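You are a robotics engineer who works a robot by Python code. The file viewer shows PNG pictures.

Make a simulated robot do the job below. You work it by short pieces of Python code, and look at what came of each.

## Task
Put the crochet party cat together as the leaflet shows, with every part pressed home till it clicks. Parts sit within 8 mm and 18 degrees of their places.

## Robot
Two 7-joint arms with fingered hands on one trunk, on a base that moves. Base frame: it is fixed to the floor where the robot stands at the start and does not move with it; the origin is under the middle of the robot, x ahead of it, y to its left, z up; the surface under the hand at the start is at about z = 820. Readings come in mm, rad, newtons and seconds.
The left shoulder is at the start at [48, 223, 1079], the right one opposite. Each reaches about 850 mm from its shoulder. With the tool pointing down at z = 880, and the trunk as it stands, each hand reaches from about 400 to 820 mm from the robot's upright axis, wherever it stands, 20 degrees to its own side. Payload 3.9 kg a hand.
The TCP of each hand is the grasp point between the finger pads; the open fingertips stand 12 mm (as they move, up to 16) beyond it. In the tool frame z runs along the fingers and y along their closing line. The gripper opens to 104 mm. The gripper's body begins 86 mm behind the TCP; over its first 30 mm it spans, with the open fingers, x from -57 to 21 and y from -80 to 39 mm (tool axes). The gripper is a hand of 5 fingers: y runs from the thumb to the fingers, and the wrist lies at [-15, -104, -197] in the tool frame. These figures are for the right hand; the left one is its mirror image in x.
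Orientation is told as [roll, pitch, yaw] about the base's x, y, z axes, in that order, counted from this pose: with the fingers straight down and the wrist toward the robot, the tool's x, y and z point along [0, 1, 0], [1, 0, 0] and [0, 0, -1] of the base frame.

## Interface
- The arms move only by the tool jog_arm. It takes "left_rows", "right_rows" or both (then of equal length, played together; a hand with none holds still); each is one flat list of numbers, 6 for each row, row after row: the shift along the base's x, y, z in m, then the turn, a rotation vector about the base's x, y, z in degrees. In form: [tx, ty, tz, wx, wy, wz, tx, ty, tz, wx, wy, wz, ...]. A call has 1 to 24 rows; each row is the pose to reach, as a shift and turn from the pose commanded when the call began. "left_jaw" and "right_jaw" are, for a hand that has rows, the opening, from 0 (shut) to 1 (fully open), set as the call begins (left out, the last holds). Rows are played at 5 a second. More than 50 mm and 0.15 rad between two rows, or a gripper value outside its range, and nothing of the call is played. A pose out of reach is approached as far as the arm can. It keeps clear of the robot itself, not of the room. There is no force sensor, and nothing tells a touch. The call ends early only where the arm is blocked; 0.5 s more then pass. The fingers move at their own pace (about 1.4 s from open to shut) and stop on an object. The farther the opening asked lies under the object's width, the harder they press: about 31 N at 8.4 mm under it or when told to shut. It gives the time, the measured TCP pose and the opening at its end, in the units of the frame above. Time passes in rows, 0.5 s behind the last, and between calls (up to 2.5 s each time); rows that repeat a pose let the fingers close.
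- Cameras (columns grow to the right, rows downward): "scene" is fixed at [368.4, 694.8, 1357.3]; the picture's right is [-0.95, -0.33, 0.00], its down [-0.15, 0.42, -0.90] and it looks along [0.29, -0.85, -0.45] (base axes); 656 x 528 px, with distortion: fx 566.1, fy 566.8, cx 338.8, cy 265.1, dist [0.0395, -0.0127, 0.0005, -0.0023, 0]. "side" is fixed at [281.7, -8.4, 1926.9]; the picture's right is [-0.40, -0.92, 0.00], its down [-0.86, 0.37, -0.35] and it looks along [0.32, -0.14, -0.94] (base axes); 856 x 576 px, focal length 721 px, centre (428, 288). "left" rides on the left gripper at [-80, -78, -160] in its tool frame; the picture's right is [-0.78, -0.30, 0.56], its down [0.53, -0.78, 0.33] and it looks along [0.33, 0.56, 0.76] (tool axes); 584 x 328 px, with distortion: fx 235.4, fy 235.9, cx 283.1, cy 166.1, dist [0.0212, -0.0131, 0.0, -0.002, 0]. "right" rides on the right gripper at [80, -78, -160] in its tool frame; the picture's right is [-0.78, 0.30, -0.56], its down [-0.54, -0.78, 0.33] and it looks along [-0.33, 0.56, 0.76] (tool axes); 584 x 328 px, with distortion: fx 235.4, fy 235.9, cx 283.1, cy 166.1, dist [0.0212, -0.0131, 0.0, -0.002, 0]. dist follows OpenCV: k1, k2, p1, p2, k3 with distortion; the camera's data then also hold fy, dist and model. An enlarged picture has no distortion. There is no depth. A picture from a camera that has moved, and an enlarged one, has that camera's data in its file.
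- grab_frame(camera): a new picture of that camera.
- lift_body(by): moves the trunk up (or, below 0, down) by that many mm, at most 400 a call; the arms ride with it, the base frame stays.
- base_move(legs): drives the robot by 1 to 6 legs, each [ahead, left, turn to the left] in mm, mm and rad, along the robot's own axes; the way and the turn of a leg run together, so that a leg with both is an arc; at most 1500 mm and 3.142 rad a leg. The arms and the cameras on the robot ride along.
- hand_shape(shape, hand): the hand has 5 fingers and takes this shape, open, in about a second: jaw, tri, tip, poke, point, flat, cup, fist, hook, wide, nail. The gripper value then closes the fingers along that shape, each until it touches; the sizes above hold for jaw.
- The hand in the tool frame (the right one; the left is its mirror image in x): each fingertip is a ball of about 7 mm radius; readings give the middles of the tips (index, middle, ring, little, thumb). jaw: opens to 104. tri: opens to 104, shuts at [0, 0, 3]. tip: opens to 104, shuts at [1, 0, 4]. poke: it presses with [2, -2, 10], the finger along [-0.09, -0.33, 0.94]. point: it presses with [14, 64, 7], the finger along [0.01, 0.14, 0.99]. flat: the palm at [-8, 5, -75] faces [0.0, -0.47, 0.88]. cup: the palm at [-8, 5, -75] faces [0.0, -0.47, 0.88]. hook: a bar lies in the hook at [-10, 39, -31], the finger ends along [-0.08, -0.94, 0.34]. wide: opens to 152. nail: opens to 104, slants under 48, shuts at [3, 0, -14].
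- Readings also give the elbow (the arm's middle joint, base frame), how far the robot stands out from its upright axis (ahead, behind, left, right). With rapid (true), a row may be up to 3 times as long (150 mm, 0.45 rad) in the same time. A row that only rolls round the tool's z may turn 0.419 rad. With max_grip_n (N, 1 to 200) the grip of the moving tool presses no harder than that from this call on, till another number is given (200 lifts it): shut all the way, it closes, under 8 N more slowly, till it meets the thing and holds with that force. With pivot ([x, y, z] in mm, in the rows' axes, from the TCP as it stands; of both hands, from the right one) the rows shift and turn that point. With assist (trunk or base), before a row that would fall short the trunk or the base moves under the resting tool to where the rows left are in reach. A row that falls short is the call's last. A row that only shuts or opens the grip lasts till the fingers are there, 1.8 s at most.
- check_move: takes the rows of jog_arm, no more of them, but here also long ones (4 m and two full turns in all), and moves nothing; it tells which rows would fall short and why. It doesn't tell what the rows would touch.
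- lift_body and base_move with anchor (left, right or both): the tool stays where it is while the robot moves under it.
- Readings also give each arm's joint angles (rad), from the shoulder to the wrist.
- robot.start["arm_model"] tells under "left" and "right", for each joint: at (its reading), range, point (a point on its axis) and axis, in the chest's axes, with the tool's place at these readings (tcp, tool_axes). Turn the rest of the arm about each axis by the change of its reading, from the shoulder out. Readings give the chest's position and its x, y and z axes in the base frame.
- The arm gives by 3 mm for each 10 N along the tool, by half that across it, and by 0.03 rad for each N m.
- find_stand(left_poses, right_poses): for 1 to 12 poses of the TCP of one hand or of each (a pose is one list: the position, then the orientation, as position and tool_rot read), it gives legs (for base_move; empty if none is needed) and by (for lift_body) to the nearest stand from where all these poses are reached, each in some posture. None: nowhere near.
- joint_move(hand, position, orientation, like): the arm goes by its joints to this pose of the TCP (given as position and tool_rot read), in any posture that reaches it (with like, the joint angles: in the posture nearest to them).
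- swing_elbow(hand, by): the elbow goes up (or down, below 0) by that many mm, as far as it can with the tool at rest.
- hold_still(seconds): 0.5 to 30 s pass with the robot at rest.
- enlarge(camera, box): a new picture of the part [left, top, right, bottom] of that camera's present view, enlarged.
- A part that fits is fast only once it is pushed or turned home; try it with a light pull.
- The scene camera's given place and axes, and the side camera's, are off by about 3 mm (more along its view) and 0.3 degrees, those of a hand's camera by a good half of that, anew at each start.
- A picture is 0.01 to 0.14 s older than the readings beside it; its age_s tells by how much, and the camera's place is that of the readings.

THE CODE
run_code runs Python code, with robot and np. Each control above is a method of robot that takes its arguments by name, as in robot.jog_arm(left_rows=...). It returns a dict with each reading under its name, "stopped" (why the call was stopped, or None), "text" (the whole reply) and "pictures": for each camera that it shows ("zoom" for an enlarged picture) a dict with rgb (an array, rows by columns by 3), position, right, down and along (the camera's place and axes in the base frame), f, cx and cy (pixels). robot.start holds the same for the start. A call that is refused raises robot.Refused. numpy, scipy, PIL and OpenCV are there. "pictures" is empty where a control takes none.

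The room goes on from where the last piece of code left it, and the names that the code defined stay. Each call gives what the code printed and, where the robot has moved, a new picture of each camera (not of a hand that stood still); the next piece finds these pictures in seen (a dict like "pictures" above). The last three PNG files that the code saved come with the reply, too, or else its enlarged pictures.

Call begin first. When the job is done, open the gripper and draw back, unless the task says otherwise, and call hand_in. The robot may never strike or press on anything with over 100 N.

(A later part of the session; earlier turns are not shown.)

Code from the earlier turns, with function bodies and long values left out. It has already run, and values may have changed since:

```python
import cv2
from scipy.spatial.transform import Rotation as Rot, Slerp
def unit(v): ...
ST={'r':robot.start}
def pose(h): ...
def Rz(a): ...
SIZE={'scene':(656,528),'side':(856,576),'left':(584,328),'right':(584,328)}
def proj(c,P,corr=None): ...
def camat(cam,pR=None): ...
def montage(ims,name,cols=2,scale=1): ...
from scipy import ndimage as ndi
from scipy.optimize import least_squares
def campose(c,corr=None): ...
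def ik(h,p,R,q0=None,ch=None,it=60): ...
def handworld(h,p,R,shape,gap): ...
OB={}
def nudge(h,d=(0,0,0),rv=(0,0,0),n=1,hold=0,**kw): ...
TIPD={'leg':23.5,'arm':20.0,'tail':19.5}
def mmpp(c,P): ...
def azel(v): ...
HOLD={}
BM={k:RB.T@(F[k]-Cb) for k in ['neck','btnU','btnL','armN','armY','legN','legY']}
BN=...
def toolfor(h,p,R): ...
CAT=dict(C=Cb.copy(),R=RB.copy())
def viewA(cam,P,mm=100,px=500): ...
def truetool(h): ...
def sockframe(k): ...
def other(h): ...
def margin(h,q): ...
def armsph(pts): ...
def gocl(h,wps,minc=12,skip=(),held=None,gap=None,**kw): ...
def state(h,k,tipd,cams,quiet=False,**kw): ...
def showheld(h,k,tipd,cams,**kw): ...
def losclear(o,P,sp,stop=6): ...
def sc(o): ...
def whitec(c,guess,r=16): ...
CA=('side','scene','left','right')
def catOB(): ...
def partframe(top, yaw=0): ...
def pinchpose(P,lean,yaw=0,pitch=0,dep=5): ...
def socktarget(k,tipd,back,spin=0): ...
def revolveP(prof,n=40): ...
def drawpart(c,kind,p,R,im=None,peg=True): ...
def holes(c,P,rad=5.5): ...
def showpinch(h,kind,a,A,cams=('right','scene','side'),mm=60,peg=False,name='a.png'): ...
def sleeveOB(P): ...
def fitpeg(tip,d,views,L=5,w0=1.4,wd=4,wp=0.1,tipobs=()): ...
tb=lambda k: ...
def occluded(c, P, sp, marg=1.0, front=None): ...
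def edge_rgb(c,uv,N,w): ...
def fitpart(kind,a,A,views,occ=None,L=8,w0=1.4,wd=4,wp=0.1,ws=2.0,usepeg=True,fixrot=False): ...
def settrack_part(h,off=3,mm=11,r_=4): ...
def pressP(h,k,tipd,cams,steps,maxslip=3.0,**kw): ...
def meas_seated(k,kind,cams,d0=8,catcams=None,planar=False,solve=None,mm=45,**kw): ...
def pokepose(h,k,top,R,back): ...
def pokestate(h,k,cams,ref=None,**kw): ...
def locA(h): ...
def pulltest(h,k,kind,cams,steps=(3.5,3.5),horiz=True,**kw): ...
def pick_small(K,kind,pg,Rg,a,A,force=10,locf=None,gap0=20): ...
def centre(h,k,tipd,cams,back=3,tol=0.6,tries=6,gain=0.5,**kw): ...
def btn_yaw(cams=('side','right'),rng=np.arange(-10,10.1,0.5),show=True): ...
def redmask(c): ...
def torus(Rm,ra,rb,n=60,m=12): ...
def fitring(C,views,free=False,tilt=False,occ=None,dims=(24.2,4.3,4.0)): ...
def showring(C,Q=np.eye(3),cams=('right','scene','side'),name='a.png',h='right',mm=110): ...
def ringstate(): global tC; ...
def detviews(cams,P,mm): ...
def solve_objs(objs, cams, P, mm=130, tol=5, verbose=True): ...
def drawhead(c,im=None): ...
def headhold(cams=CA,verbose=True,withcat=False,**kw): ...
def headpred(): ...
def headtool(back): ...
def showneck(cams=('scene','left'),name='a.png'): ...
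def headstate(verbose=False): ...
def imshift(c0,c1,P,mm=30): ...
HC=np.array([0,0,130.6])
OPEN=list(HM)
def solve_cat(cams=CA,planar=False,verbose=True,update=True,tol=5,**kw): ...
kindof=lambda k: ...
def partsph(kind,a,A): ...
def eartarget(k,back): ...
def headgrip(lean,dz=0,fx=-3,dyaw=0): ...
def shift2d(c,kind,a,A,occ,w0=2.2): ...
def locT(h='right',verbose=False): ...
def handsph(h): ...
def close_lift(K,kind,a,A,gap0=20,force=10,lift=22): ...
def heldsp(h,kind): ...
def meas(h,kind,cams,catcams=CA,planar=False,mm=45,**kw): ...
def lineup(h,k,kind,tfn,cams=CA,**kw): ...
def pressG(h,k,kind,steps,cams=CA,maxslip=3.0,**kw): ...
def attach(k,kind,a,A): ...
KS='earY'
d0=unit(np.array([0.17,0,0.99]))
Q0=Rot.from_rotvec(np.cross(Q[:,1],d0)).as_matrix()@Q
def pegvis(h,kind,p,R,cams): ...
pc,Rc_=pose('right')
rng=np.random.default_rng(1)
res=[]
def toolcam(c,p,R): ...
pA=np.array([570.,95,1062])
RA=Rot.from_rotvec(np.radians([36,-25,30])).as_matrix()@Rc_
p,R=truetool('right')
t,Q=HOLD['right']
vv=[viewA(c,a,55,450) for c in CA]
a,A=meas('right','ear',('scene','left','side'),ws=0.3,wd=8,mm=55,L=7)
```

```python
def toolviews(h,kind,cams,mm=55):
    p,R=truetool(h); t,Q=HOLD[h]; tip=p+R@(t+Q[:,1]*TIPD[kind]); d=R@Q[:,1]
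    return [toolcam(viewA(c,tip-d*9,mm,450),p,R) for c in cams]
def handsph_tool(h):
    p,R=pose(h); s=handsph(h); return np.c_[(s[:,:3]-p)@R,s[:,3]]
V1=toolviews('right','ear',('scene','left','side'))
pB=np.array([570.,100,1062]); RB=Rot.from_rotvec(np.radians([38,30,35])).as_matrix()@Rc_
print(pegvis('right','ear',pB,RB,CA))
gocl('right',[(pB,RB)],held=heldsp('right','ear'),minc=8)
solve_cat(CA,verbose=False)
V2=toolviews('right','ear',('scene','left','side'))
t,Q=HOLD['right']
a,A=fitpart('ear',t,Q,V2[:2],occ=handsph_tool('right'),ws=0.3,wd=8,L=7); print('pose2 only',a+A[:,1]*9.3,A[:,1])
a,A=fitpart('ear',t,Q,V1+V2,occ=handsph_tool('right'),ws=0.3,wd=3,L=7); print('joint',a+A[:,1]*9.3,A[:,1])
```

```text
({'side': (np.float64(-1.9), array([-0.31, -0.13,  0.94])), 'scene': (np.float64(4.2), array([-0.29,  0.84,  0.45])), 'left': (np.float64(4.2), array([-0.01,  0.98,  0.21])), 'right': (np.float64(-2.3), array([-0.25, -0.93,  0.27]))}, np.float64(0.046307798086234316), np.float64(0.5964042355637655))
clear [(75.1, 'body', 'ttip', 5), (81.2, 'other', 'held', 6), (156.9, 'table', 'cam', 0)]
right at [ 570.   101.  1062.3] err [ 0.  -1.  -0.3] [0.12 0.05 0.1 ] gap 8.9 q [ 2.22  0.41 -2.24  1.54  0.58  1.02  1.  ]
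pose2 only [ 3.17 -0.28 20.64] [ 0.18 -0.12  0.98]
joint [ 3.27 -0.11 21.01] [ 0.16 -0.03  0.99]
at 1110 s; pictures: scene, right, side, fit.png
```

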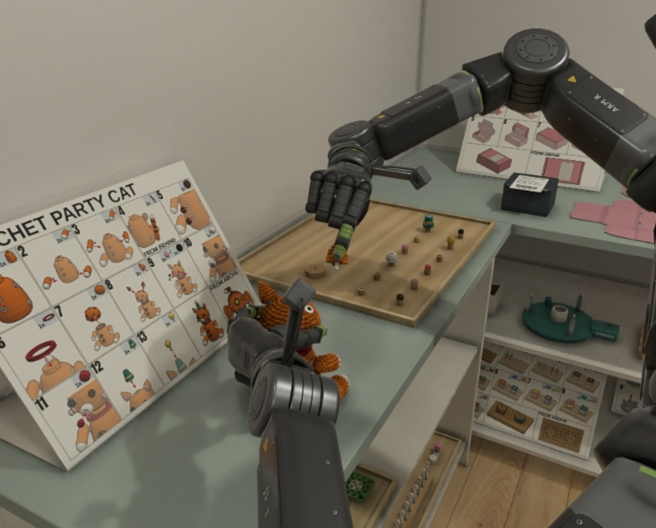

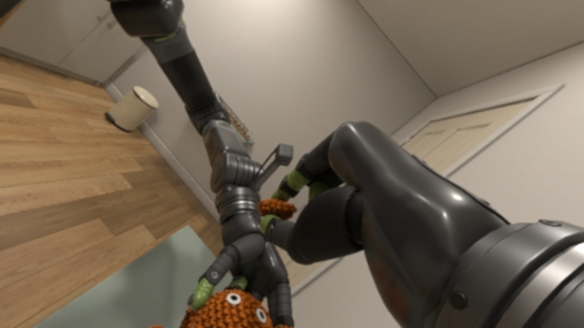

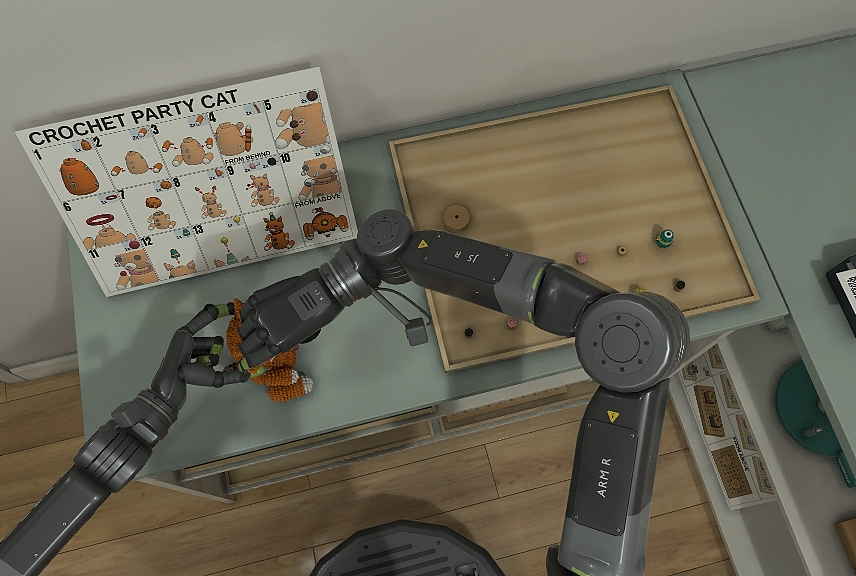

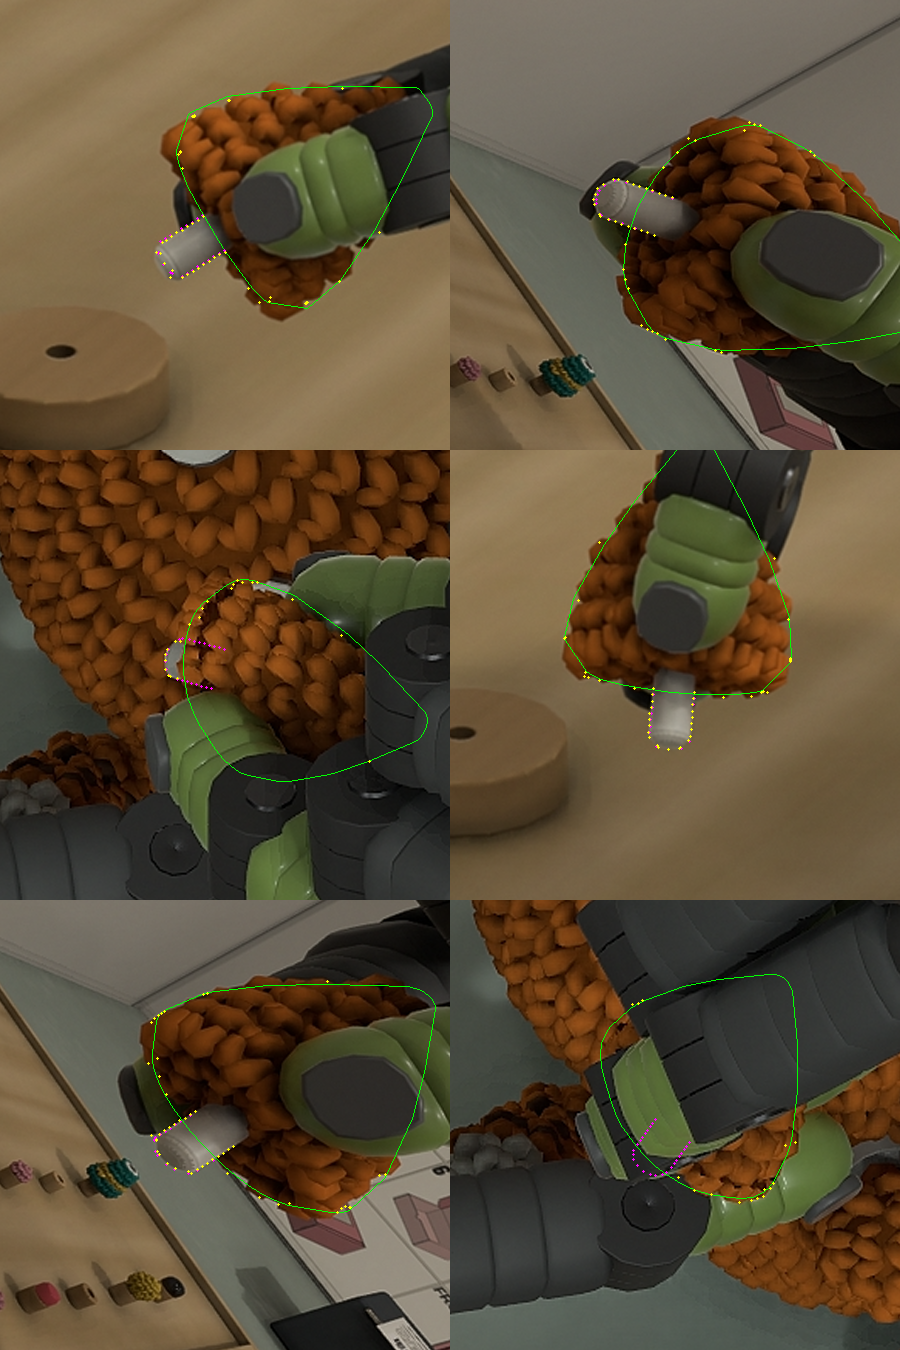

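```python
HOLD['right']=(a,A)
solve_cat(CA,verbose=False)
gocl('right',[toolfor('right',*eartarget(KS,50)),toolfor('right',*eartarget(KS,22))],held=heldsp('right','ear'),minc=8)
settrack_part('right',off=-3,mm=11,r_=8)
solve_cat(CA,verbose=True)
e=lineup('right',KS,'ear',lambda b:eartarget(KS,b))
showheld('right',KS,9.3,CA)
```

```text
clear [(25.4, 'body', 'held', 10), (37.3, 'other', 'held', 10), (177.7, 'table', 'held', 10)]
right at [ 584.5  109.4 1017.3] err [-0.38 -0.86 -0.17] [ 0.02 -0.02 -0.37] gap 8.6 q [ 2.69  0.16 -2.35  2.05  0.49 -0.14  1.13]
obj 0 [636.51 104.22 821.47] yaw -93.9 tilt [-0.46  0.49] moved [-0.43  0.62 -0.09] {'side': ['hat', 'eyeY'], 'scene': ['earY'], 'left': ['hat', 'earY'], 'right': ['chkY']}
rms 0.04
earY out/side/up [ 9.83 -0.17 -0.19] ang [0.38 0.08] shift [-0.    0.   -0.01] (1.00) | cat moved [ 0.85 -1.14 -0.2 ] z 821.3 yaw -93.1 tilt [-0.55  0.77]
earY out/side/up [3.56 0.09 0.22] ang [ 0.59 -0.13] shift [-0.  0. -0.] (1.00) | cat moved [0.13 0.03 0.59] z 821.9 yaw -92.9 tilt [-0.68  0.69]
at 1115 s; pictures: scene, right, side, a.png
```

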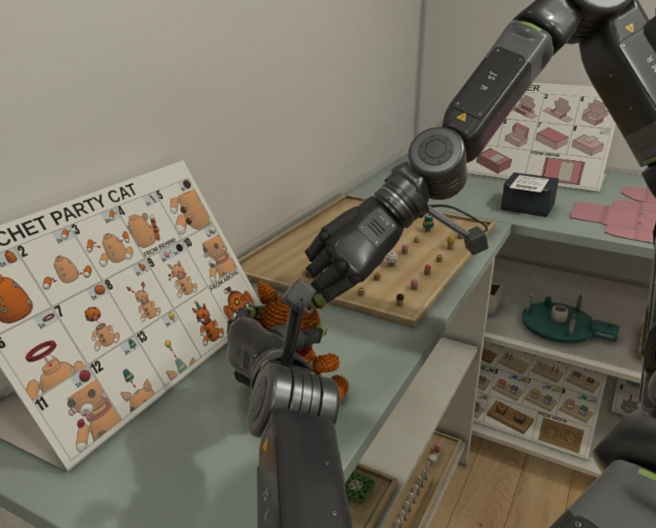

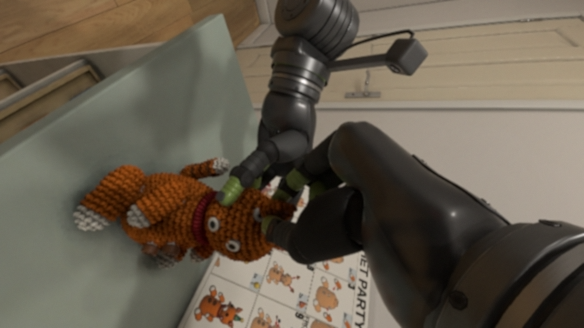

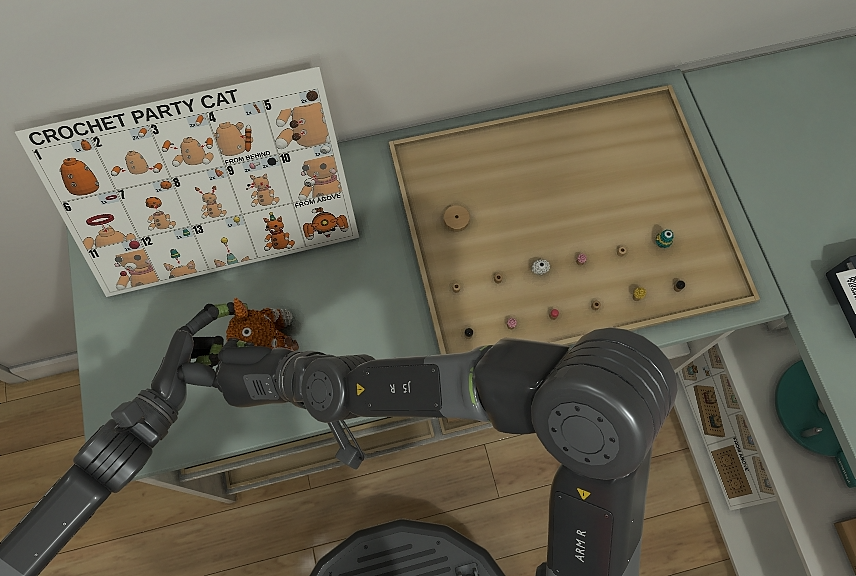

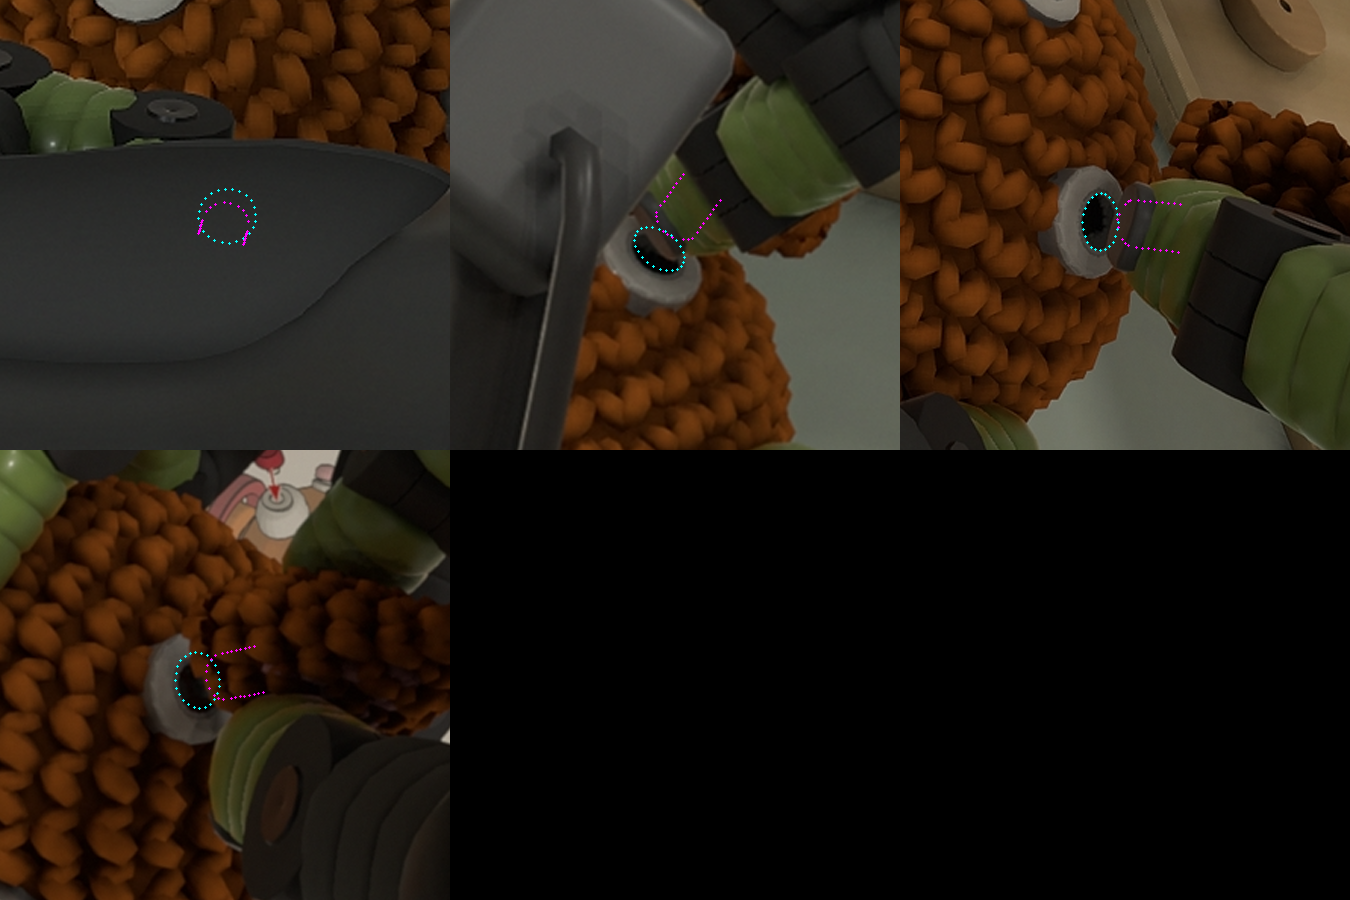

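```python
OPEN.remove(KS)
e,sh=state('right',KS,9.3,CA)
pressP('right',KS,9.3,CA,[e[0]+0.5,2.5,2.5,2])
showheld('right',KS,9.3,CA)
```

```text
earY out/side/up [ 3.78 -0.05 -0.12] ang [ 0.04 -0.46] shift [-0.    0.01 -0.  ] (1.00) | cat moved [0.94 0.48 0.08] z 821.9 yaw -94.2 tilt [-1.    0.53]
  4.3 earY out/side/up [-0.4   0.48  0.22] ang [ 0.6  -0.52] shift [ 0.01  0.01 -0.  ] (1.00) | cat moved [ 0.38  0.11 -0.28] z 821.7 yaw -93.2 tilt [-1.06  0.51]
  6.8 earY out/side/up [-2.45  0.44 -1.12] ang [ 0.11 -0.53] shift [0.25 0.09 0.04] (0.98) | cat moved [0.67 0.01 0.09] z 821.8 yaw -94.1 tilt [-1.1  0.5]
  9.3 earY out/side/up [-3.33  0.44 -0.63] ang [ 0.77 -0.58] shift [ 0.08  0.21 -0.12] (0.98) | cat moved [ 0.29  0.05 -0.07] z 821.7 yaw -93.0 tilt [-1.2   0.46]
 11.3 earY out/side/up [-1.8   0.48 -0.8 ] ang [-0.14 -0.51] shift [-0.27  0.44 -0.44] (0.97) | cat moved [ 0.4  -0.49 -0.71] z 821.0 yaw -94.1 tilt [-1.16  0.67]
at 1118 s; pictures: scene, right, side, a.png
```

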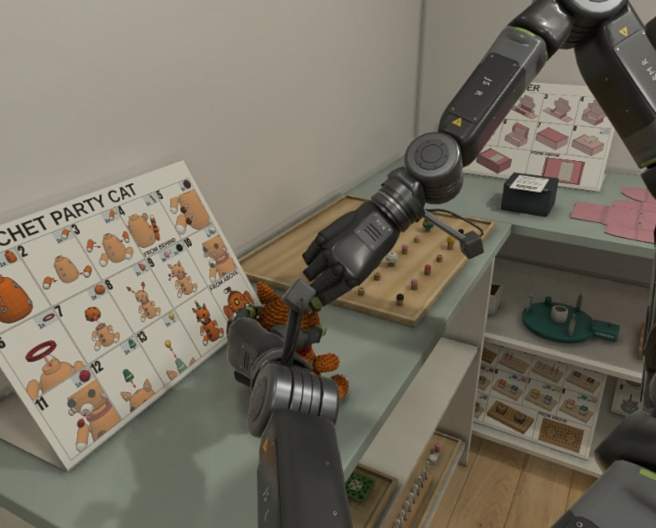

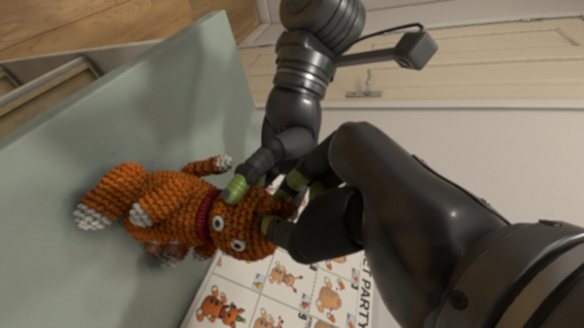

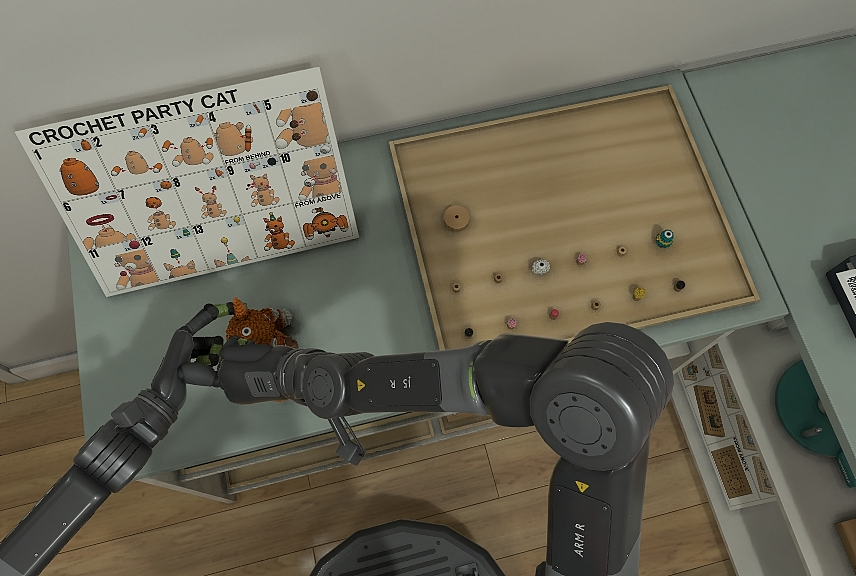

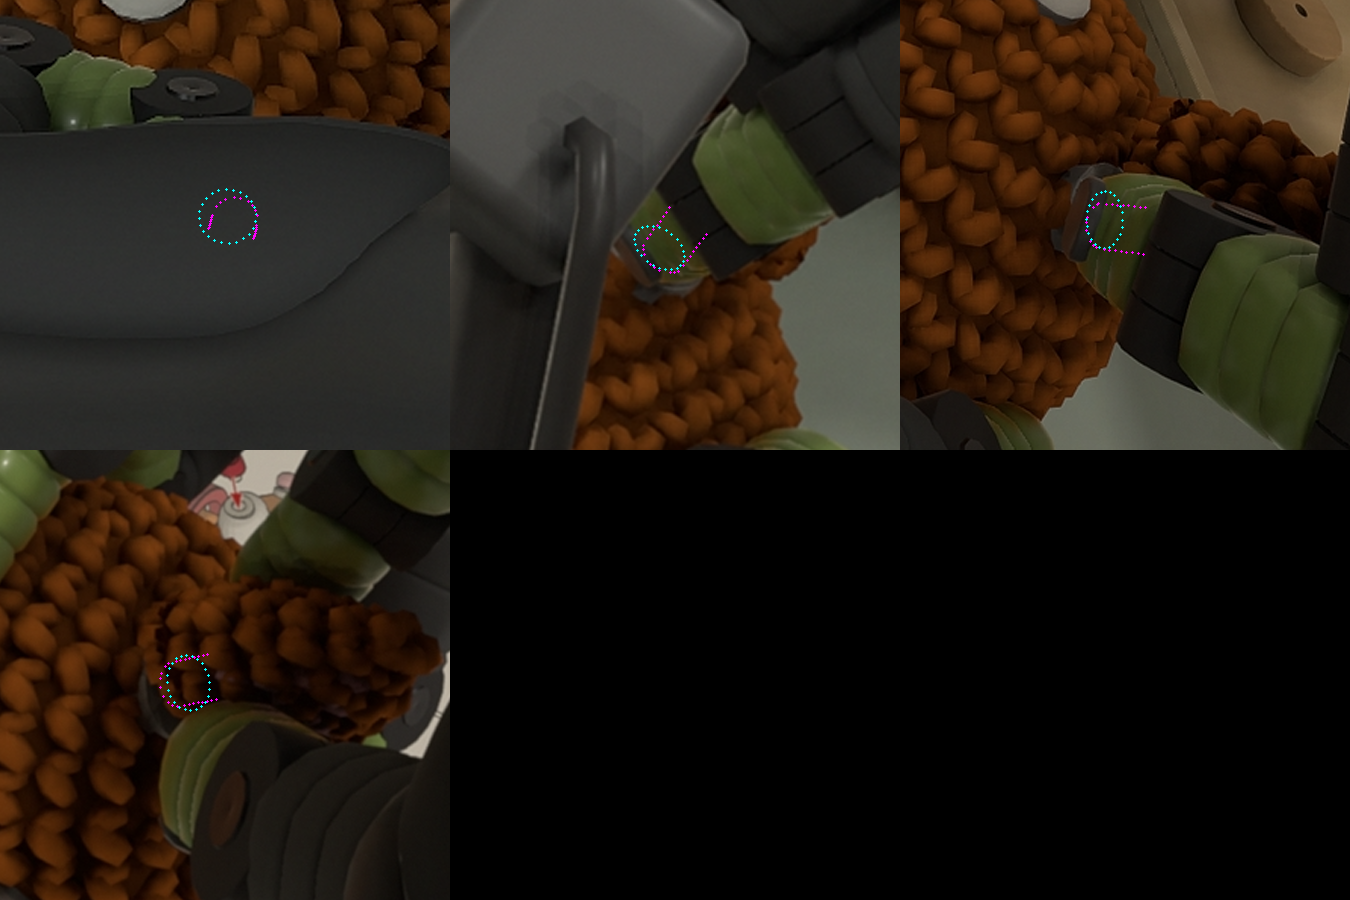

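```python
Qs=sockframe(KS)[1]
nudge('right',Qs@np.array([4,0,0]),n=3,hold=2); e,sh=state('right',KS,9.3,CA)
solve_cat(CA,verbose=True)
nudge('right',Qs@np.array([0,-0.5,0.8]),n=1,hold=2); e,sh=state('right',KS,9.3,CA)
showheld('right',KS,9.3,CA)
```

```text
earY out/side/up [-2.96  0.7  -0.4 ] ang [ 0.56 -1.04] shift [ 0.18  0.21 -0.08] (0.99) | cat moved [-0.04 -0.12  0.66] z 821.6 yaw -93.3 tilt [-1.52  0.47]
obj 0 [640.46 103.32 821.67] yaw -93.2 tilt [-1.63  0.41] moved [0.32 0.16 0.05] {'side': ['hat'], 'scene': [], 'left': ['hat'], 'right': ['chkY']}
rms 0.01
earY out/side/up [-4.2  -0.05  1.13] ang [ 0.95 -1.06] shift [ 0.14  0.32 -0.17] (0.97) | cat moved [0.19 0.16 0.42] z 822.1 yaw -92.5 tilt [-1.58  0.52]
at 1120 s; pictures: scene, side, a.png
```

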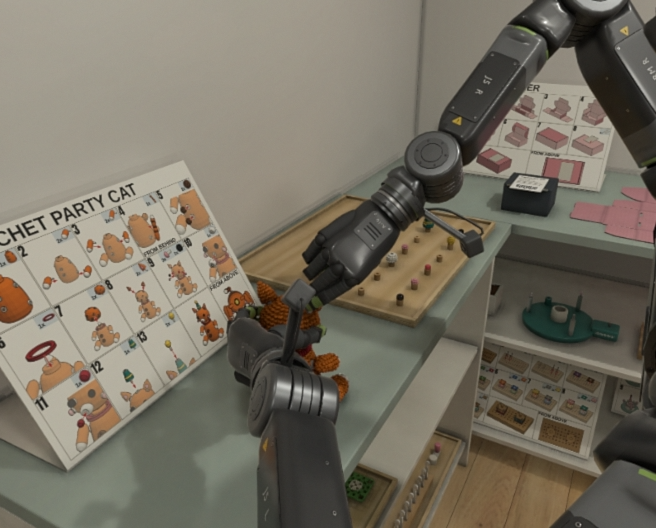

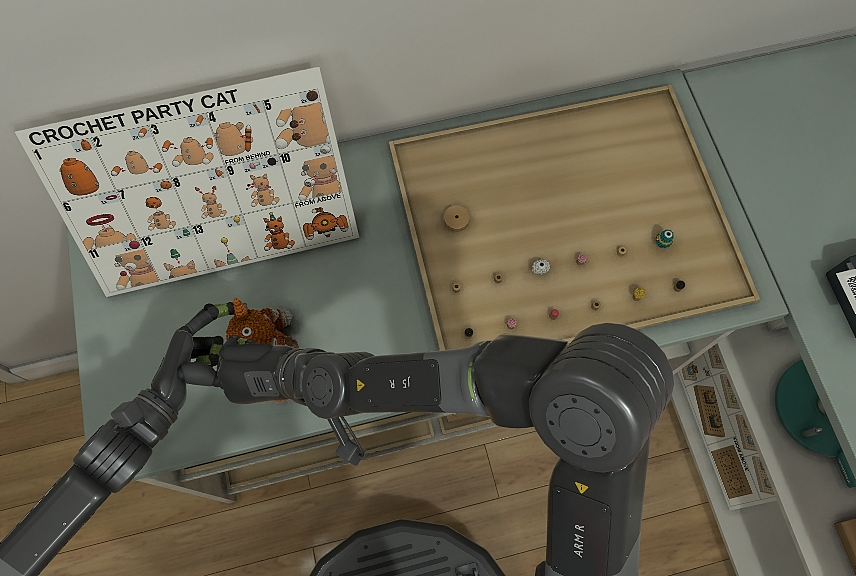

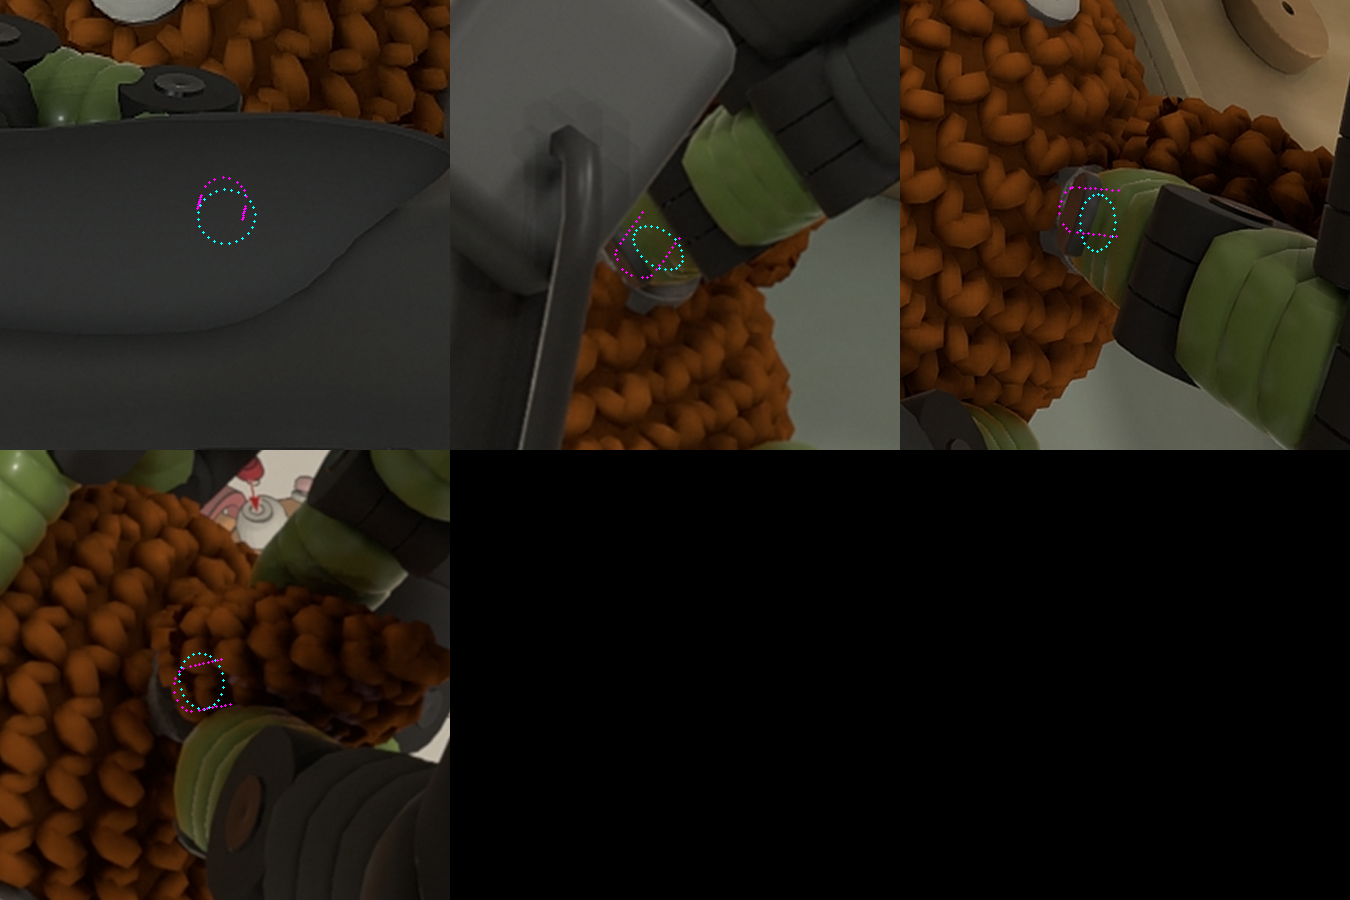

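```python
P=CAT['C']+CAT['R']@(HC+[5,0,10])
ims=[]
for cam in CA:
    c=viewA(cam,P,115,600); im=np.ascontiguousarray(c['rgb']).copy()
    for k in OPEN+['earY']:
        s,Qs=sockframe(k); o,_=campose(c)
        if (o-s)@Qs[:,0]>0: cv2.circle(im,tuple(int(round(x)) for x in proj(c,s)),3,(0,255,255),-1)
    ims.append(im)
montage(ims,'v.png',2)
```

```text
at 1120 s; pictures: v.png
```

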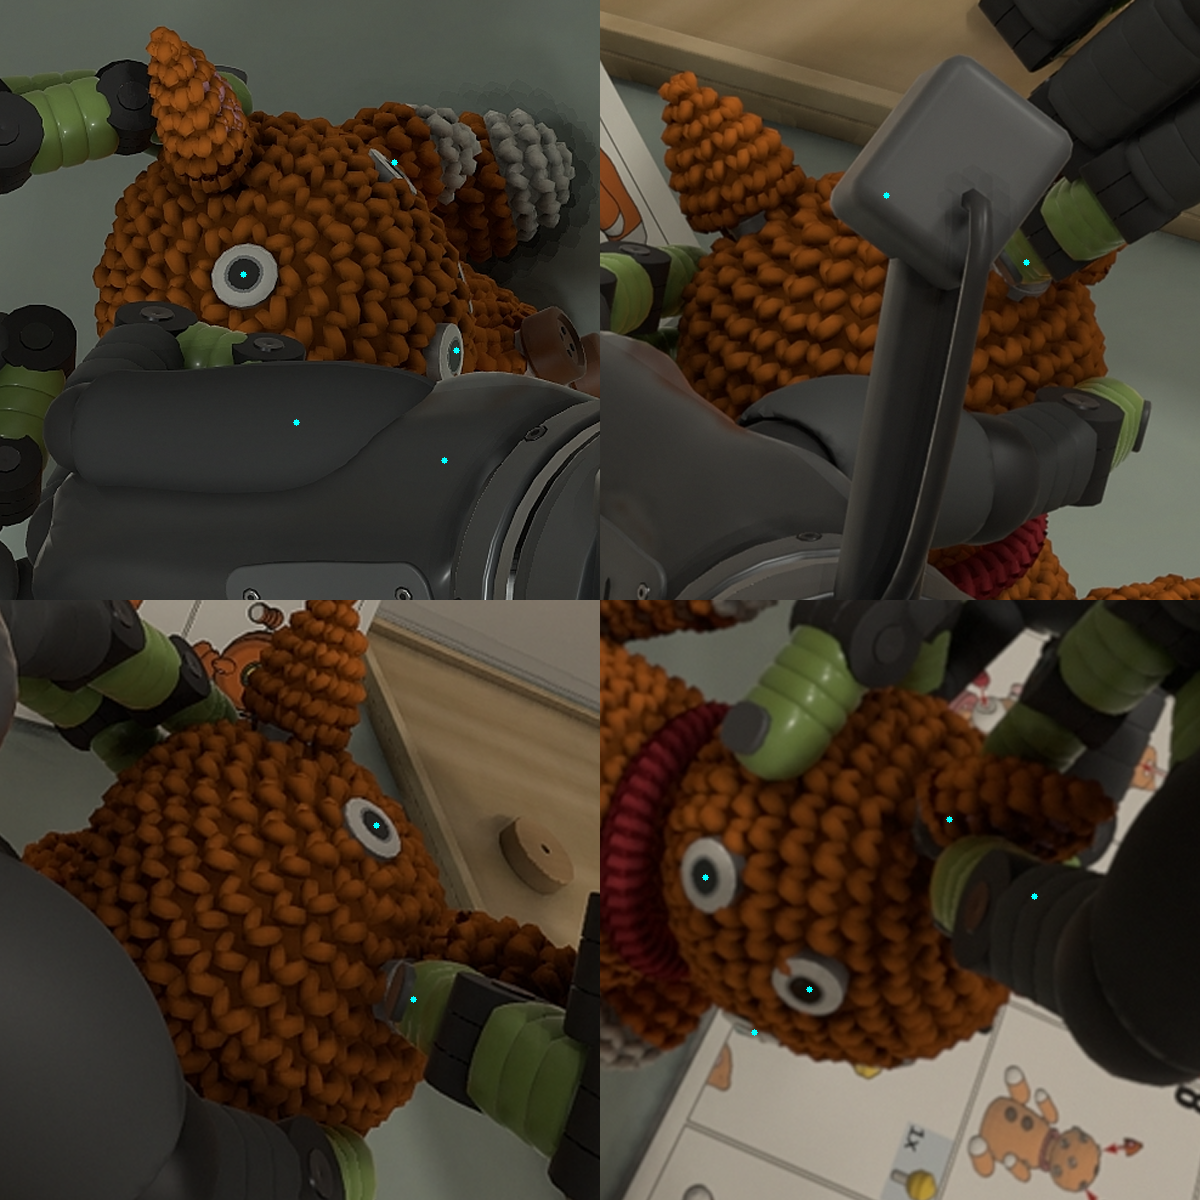

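```python
def sockedge(c,s,n,rng_=2.5,r=3.1):
    o,_=campose(c); cs=n@unit(o-s)
    if cs<0.3: return None
    e1=unit(np.cross(n,[0.3,0.2,1.])); e2=np.cross(n,e1); t=np.linspace(0,2*np.pi,32,endpoint=False); D=np.outer(np.cos(t),e1)+np.outer(np.sin(t),e2)
    m=mmpp(c,s); u0=proj(c,s); H_,W_=c['rgb'].shape[:2]
    if not(8/m<u0[0]<W_-8/m and 8/m<u0[1]<H_-8/m): return None
    f=c.get('_b')
    if f is None: f=c['_b']=cv2.GaussianBlur(c['rgb'][...,2].astype(np.float32),(0,0),1.0)
    ui,uo,u=proj(c,s+D*(r-0.8)),proj(c,s+D*(r+1.0)),proj(c,s+D*r)
    g=np.arange(-rng_,rng_+.01,0.2)/m; S=np.stack(np.meshgrid(g,g),-1).reshape(-1,1,2)
    sm=lambda U:ndi.map_coordinates(f,[U[...,1],U[...,0]],order=1,mode='nearest')
    I,O=sm(ui+S),sm(uo+S); ct=(O-I)/(O+I+15); sc=np.clip(ct,-0.3,0.3).mean(1); b=sc.argmax()
    if (ct[b]>0.15).mean()<0.75 or np.median(O[b])<35: return None
    tg=np.roll(u,-1,0)-np.roll(u,1,0); N=np.c_[tg[:,1],-tg[:,0]]; N/=np.linalg.norm(N,axis=1)[:,None]; N*=np.sign(((u-u0)*N).sum(1))[:,None]
    d=S[b,0]; tt=np.arange(-0.9,0.91,0.05)/m
    for it in range(2):
        pr=sm((u+d)[:,None,:]+N[:,None,:]*tt[None,:,None]); gr=np.gradient(pr,axis=1); off=tt[gr.argmax(1)]; ok=ct[b]>0.15
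        x=least_squares(lambda x:((N@x[:2]+x[2]-off)*m)[ok],np.zeros(3),loss='cauchy',f_scale=0.12); d=d+x.x[:2]
    if np.median(np.abs(x.fun))>0.15 or abs(x.x[2]*m)>0.7: return None
    return u0+d,r/m
_detviews0=detviews
def detviews(cams,P,mm):
    Vs=_detviews0(cams,P,mm)
    for c in Vs:
        c['nd0']=len(c['det'])
        for k in OPEN:
            s=CAT['C']+CAT['R']@BM[k]; n=CAT['R']@BN[k]
            if ((s-campose(c)[0])@campose(c)[1])[2]<40: continue
            u=proj(c,s); m=mmpp(c,s)
            if any(np.linalg.norm(d[0]-u)*m<4 and 2.3<d[1]*m<4.6 for d in c['det']): continue
            r_=sockedge(c,s,n)
            if r_ is not None: c['det'].append(r_)
    return Vs
for i in range(3): solve_cat(CA,verbose=True)
for c in ST['cv']:
    for k in OPEN:
        s,Qs=sockframe(k); r_=sockedge(c,s,Qs[:,0])
        if r_ is not None: print(c['name'],k,(r_[0]-proj(c,s))*mmpp(c,s))
e,sh=state('right',KS,9.3,CA)
```

```text
obj 0 [640.88 103.62 821.82] yaw -94.3 tilt [-1.63  0.47] moved [ 0.23  0.13 -0.28] {'side': ['hat', 'eyeY'], 'scene': [], 'left': ['hat'], 'right': ['eyeY', 'chkY']}
rms 0.05
obj 0 [641.23 103.84 821.8 ] yaw -94.2 tilt [-1.74  0.4 ] moved [ 0.35  0.23 -0.01] {'side': ['hat', 'eyeY'], 'scene': [], 'left': ['hat'], 'right': ['eyeY', 'chkY']}
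rms 0.05
obj 0 [641.31 104.21 821.82] yaw -94.0 tilt [-1.78  0.27] moved [0.09 0.37 0.02] {'side': ['hat', 'eyeY'], 'scene': [], 'left': ['hat'], 'right': ['eyeY', 'chkY']}
rms 0.05
side hat [-0.03  0.  ]
side eyeY [ 0.03 -0.01]
left hat [-0.01  0.  ]
right eyeY [-0.1  -0.02]
right chkY [ 0.07 -0.16]
earY out/side/up [-3.22 -0.21  0.51] ang [ 0.41 -1.3 ] shift [ 0.14  0.32 -0.17] (0.97) | cat moved [ 0.14  0.04 -0.02] z 821.8 yaw -94.0 tilt [-1.82  0.25]
at 1120 s; pictures: 3724_zoom.png, 3725_zoom.png, 3727_zoom.png
```

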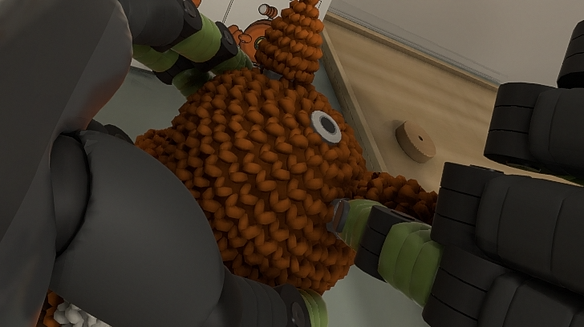

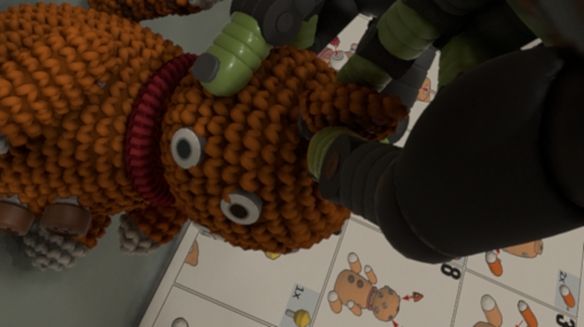

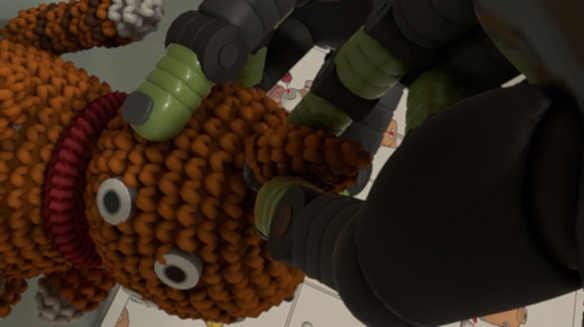

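```python
def solve_cat(cams=CA,planar=False,verbose=True,update=True,tol=5,tsd=8,**kw):
    old=dict(CAT)
    if tsd:
        hc=CAT['C']+CAT['R']@HC; R=Rz(azel(CAT['R'][:,0])[0]); CAT.update(C=hc-R@HC,R=R)
    solve_objs([(CAT,{k:BM[k] for k in OPEN},BN,*(('table',150) if planar else (4,np.array([tsd or 25,tsd or 25,100]))))],cams,CAT['C']+CAT['R']@(HC+[5,0,10]),kw.get('mm',115),tol=tol,verbose=verbose)
    out=CAT['C'],CAT['R']
    if not update: CAT.update(old)
    return out
for i in range(2): solve_cat(CA,verbose=True)
e,sh=state('right',KS,9.3,CA)
e,sh=state('right',KS,9.3,CA,planar=True)
```

```text
obj 0 [637.07 105.53 821.44] yaw -93.1 tilt [-0.27 -0.15] moved [-0.23  0.7  -0.29] {'side': ['hat', 'eyeY'], 'scene': [], 'left': ['hat'], 'right': ['eyeY', 'chkY']}
rms 0.05
obj 0 [637.07 105.74 821.4 ] yaw -92.9 tilt [-0.26 -0.22] moved [ 0.61  0.56 -0.04] {'side': ['hat', 'eyeY'], 'scene': [], 'left': ['hat'], 'right': ['eyeY', 'chkY']}
rms 0.06
earY out/side/up [-3.58 -0.44  0.39] ang [1.17 0.28] shift [ 0.14  0.32 -0.17] (0.97) | cat moved [-0.04 -0.11  0.03] z 821.4 yaw -93.0 tilt [-0.25 -0.19]
earY out/side/up [-3.31 -0.31  0.26] ang [0.97 0.52] shift [ 0.14  0.32 -0.17] (0.97) | cat moved [-0.55 -0.48 -0.42] z 821.0 yaw -93.1 tilt [-0. -0.]
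at 1120 s; pictures: 3744_zoom.png, 3745_zoom.png, 3747_zoom.png
```

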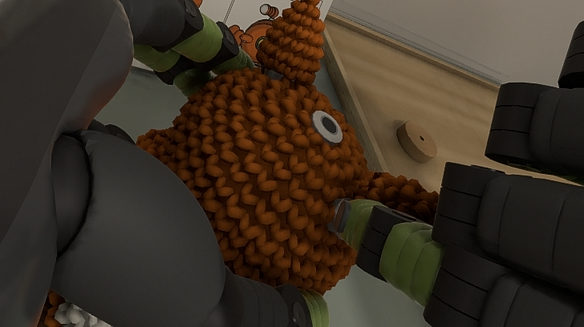

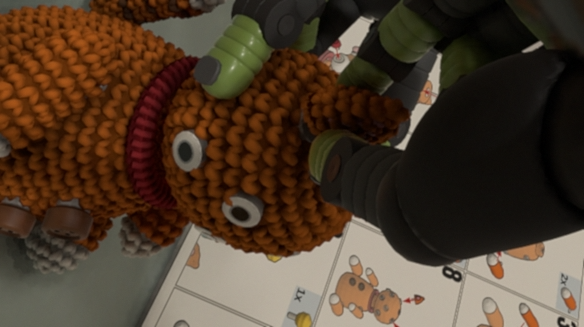

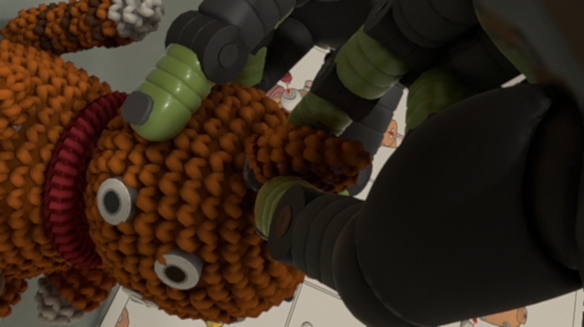

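```python
pressG('right',KS,'ear',[2,2,1.5,1.5])
showheld('right',KS,9.3,CA)
```

```text
2.0 earY e [-4.96 -0.05 -0.58] slip [ 0.23  0.2  -0.04] head along n 0.65 gap 8.7 tips 8.9
  4.0 earY e [-6.78 -0.18 -0.12] slip [ 0.19  0.32 -0.15] head along n 0.28 gap 8.7 tips 8.9
  5.5 earY e [-8.15 -0.02 -0.36] slip [ 0.23  0.26 -0.09] head along n 0.12 gap 8.7 tips 10.9
  7.0 earY e [-9.06 -0.03 -0.47] slip [ 0.22  0.34 -0.15] head along n 0.17 gap 8.7 tips 10.0
at 1123 s; pictures: scene, right, side, a.png
```

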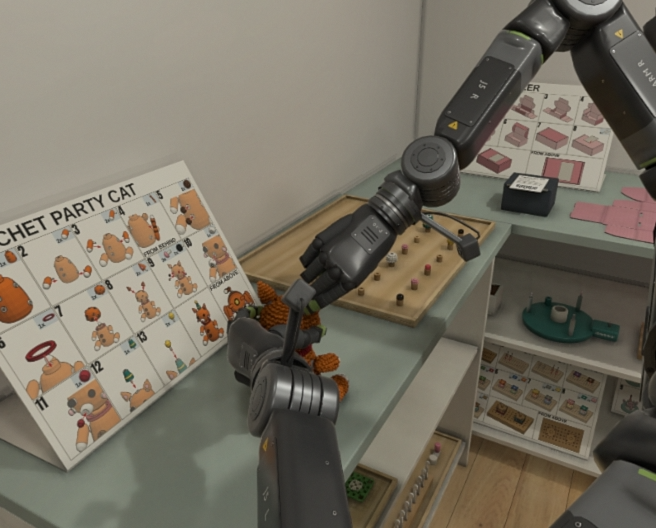

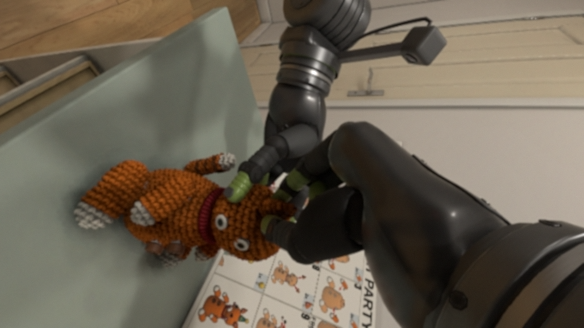

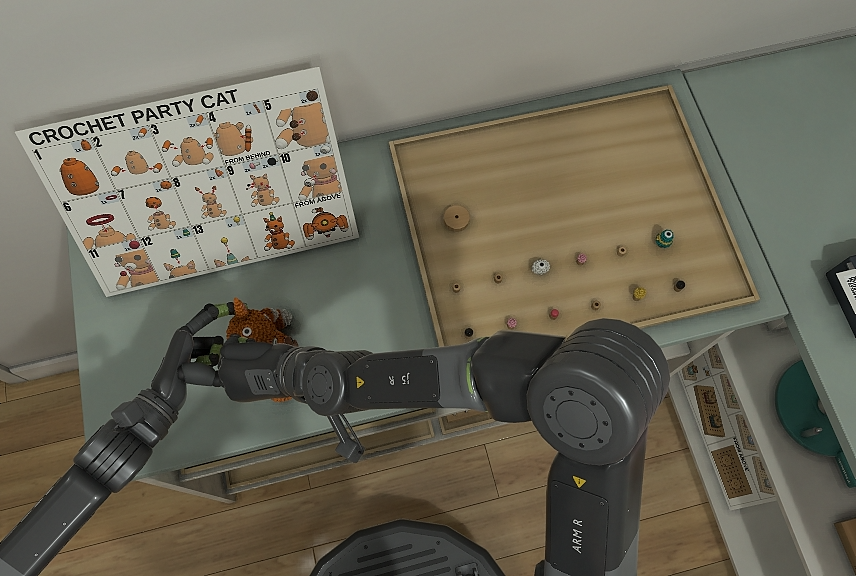

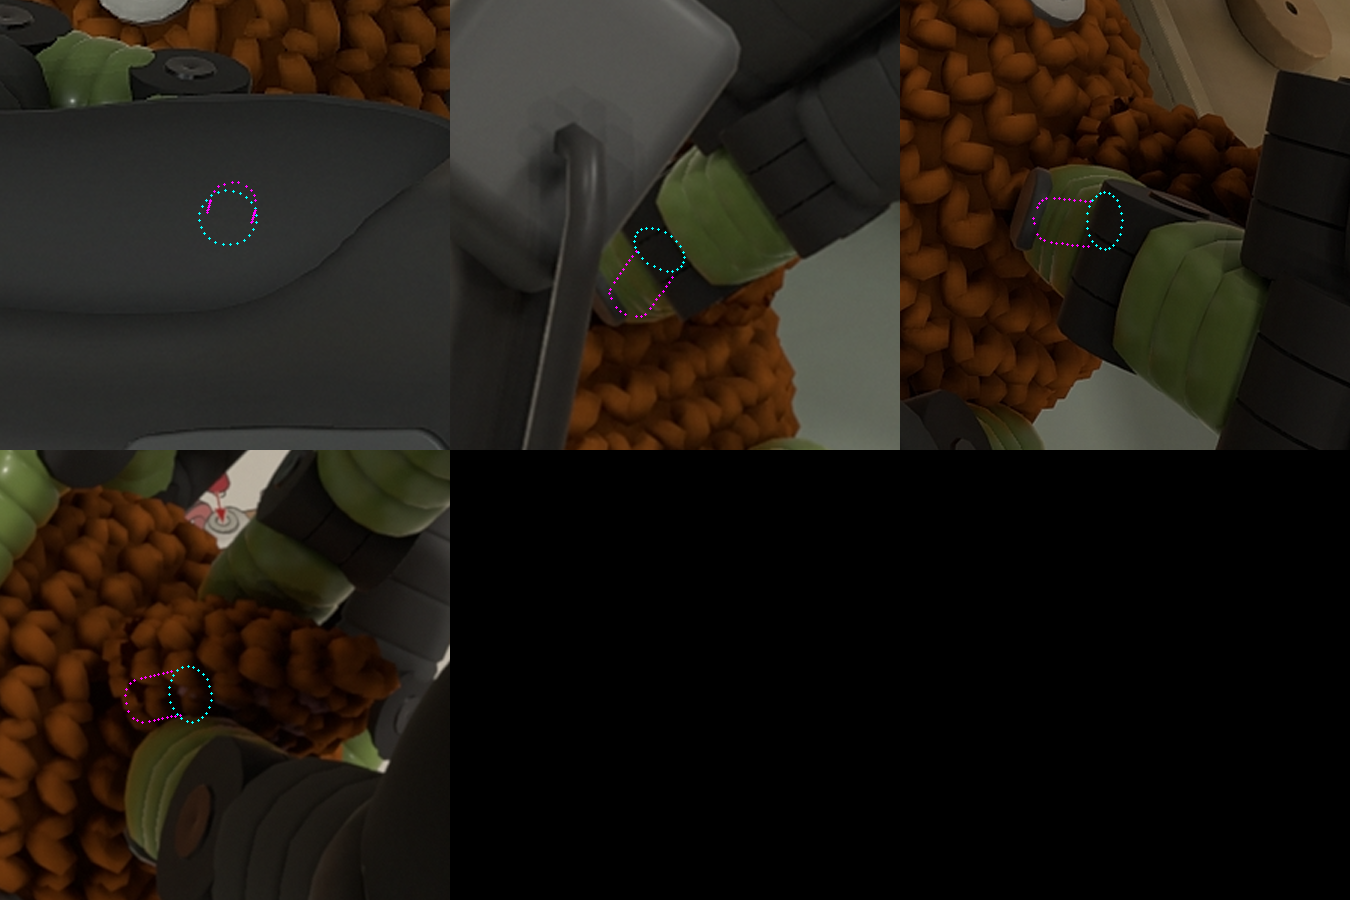

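```python
tot=pressG('right',KS,'ear',[1.5]*4)
print('pull'); pressG('right',KS,'ear',[-6,-2,-2,-2])
```

```text
1.5 earY e [-9.61 -0.36 -0.17] slip [-0.04  0.33 -0.26] head along n -0.29 gap 8.7 tips 10.0
  3.0 earY e [-9.6  -0.33 -0.24] slip [-0.19  0.27 -0.28] head along n -0.21 gap 9.0 tips 10.0
  4.5 earY e [-10.34  -0.68   0.26] slip [-0.56  0.18 -0.38] head along n 0.15 gap 9.2 tips 10.0
  6.0 earY e [-10.64  -0.77   0.6 ] slip [-0.8   0.27 -0.55] head along n -0.34 gap 9.1 tips 10.0
pull
 -6.0 earY e [-9.95 -0.36 -0.08] slip [-0.17 -0.02 -0.06] head along n 0.21 gap 9.1 tips 10.0
 -8.0 earY e [-9.31 -0.24 -0.46] slip [ 0.09 -0.18  0.17] head along n 0.42 gap 9.0 tips 10.8
-10.0 earY e [-9.28  0.02 -0.47] slip [ 0.62 -0.33  0.51] head along n 0.81 gap 8.9 tips 10.8
-12.0 earY e [-9.18  0.01 -0.46] slip [ 0.71 -0.39  0.6 ] head along n 1.69 gap 8.9 tips 10.8
at 1129 s; pictures: scene, side, 3834_zoom.png, 3835_zoom.png, 3837_zoom.png
```

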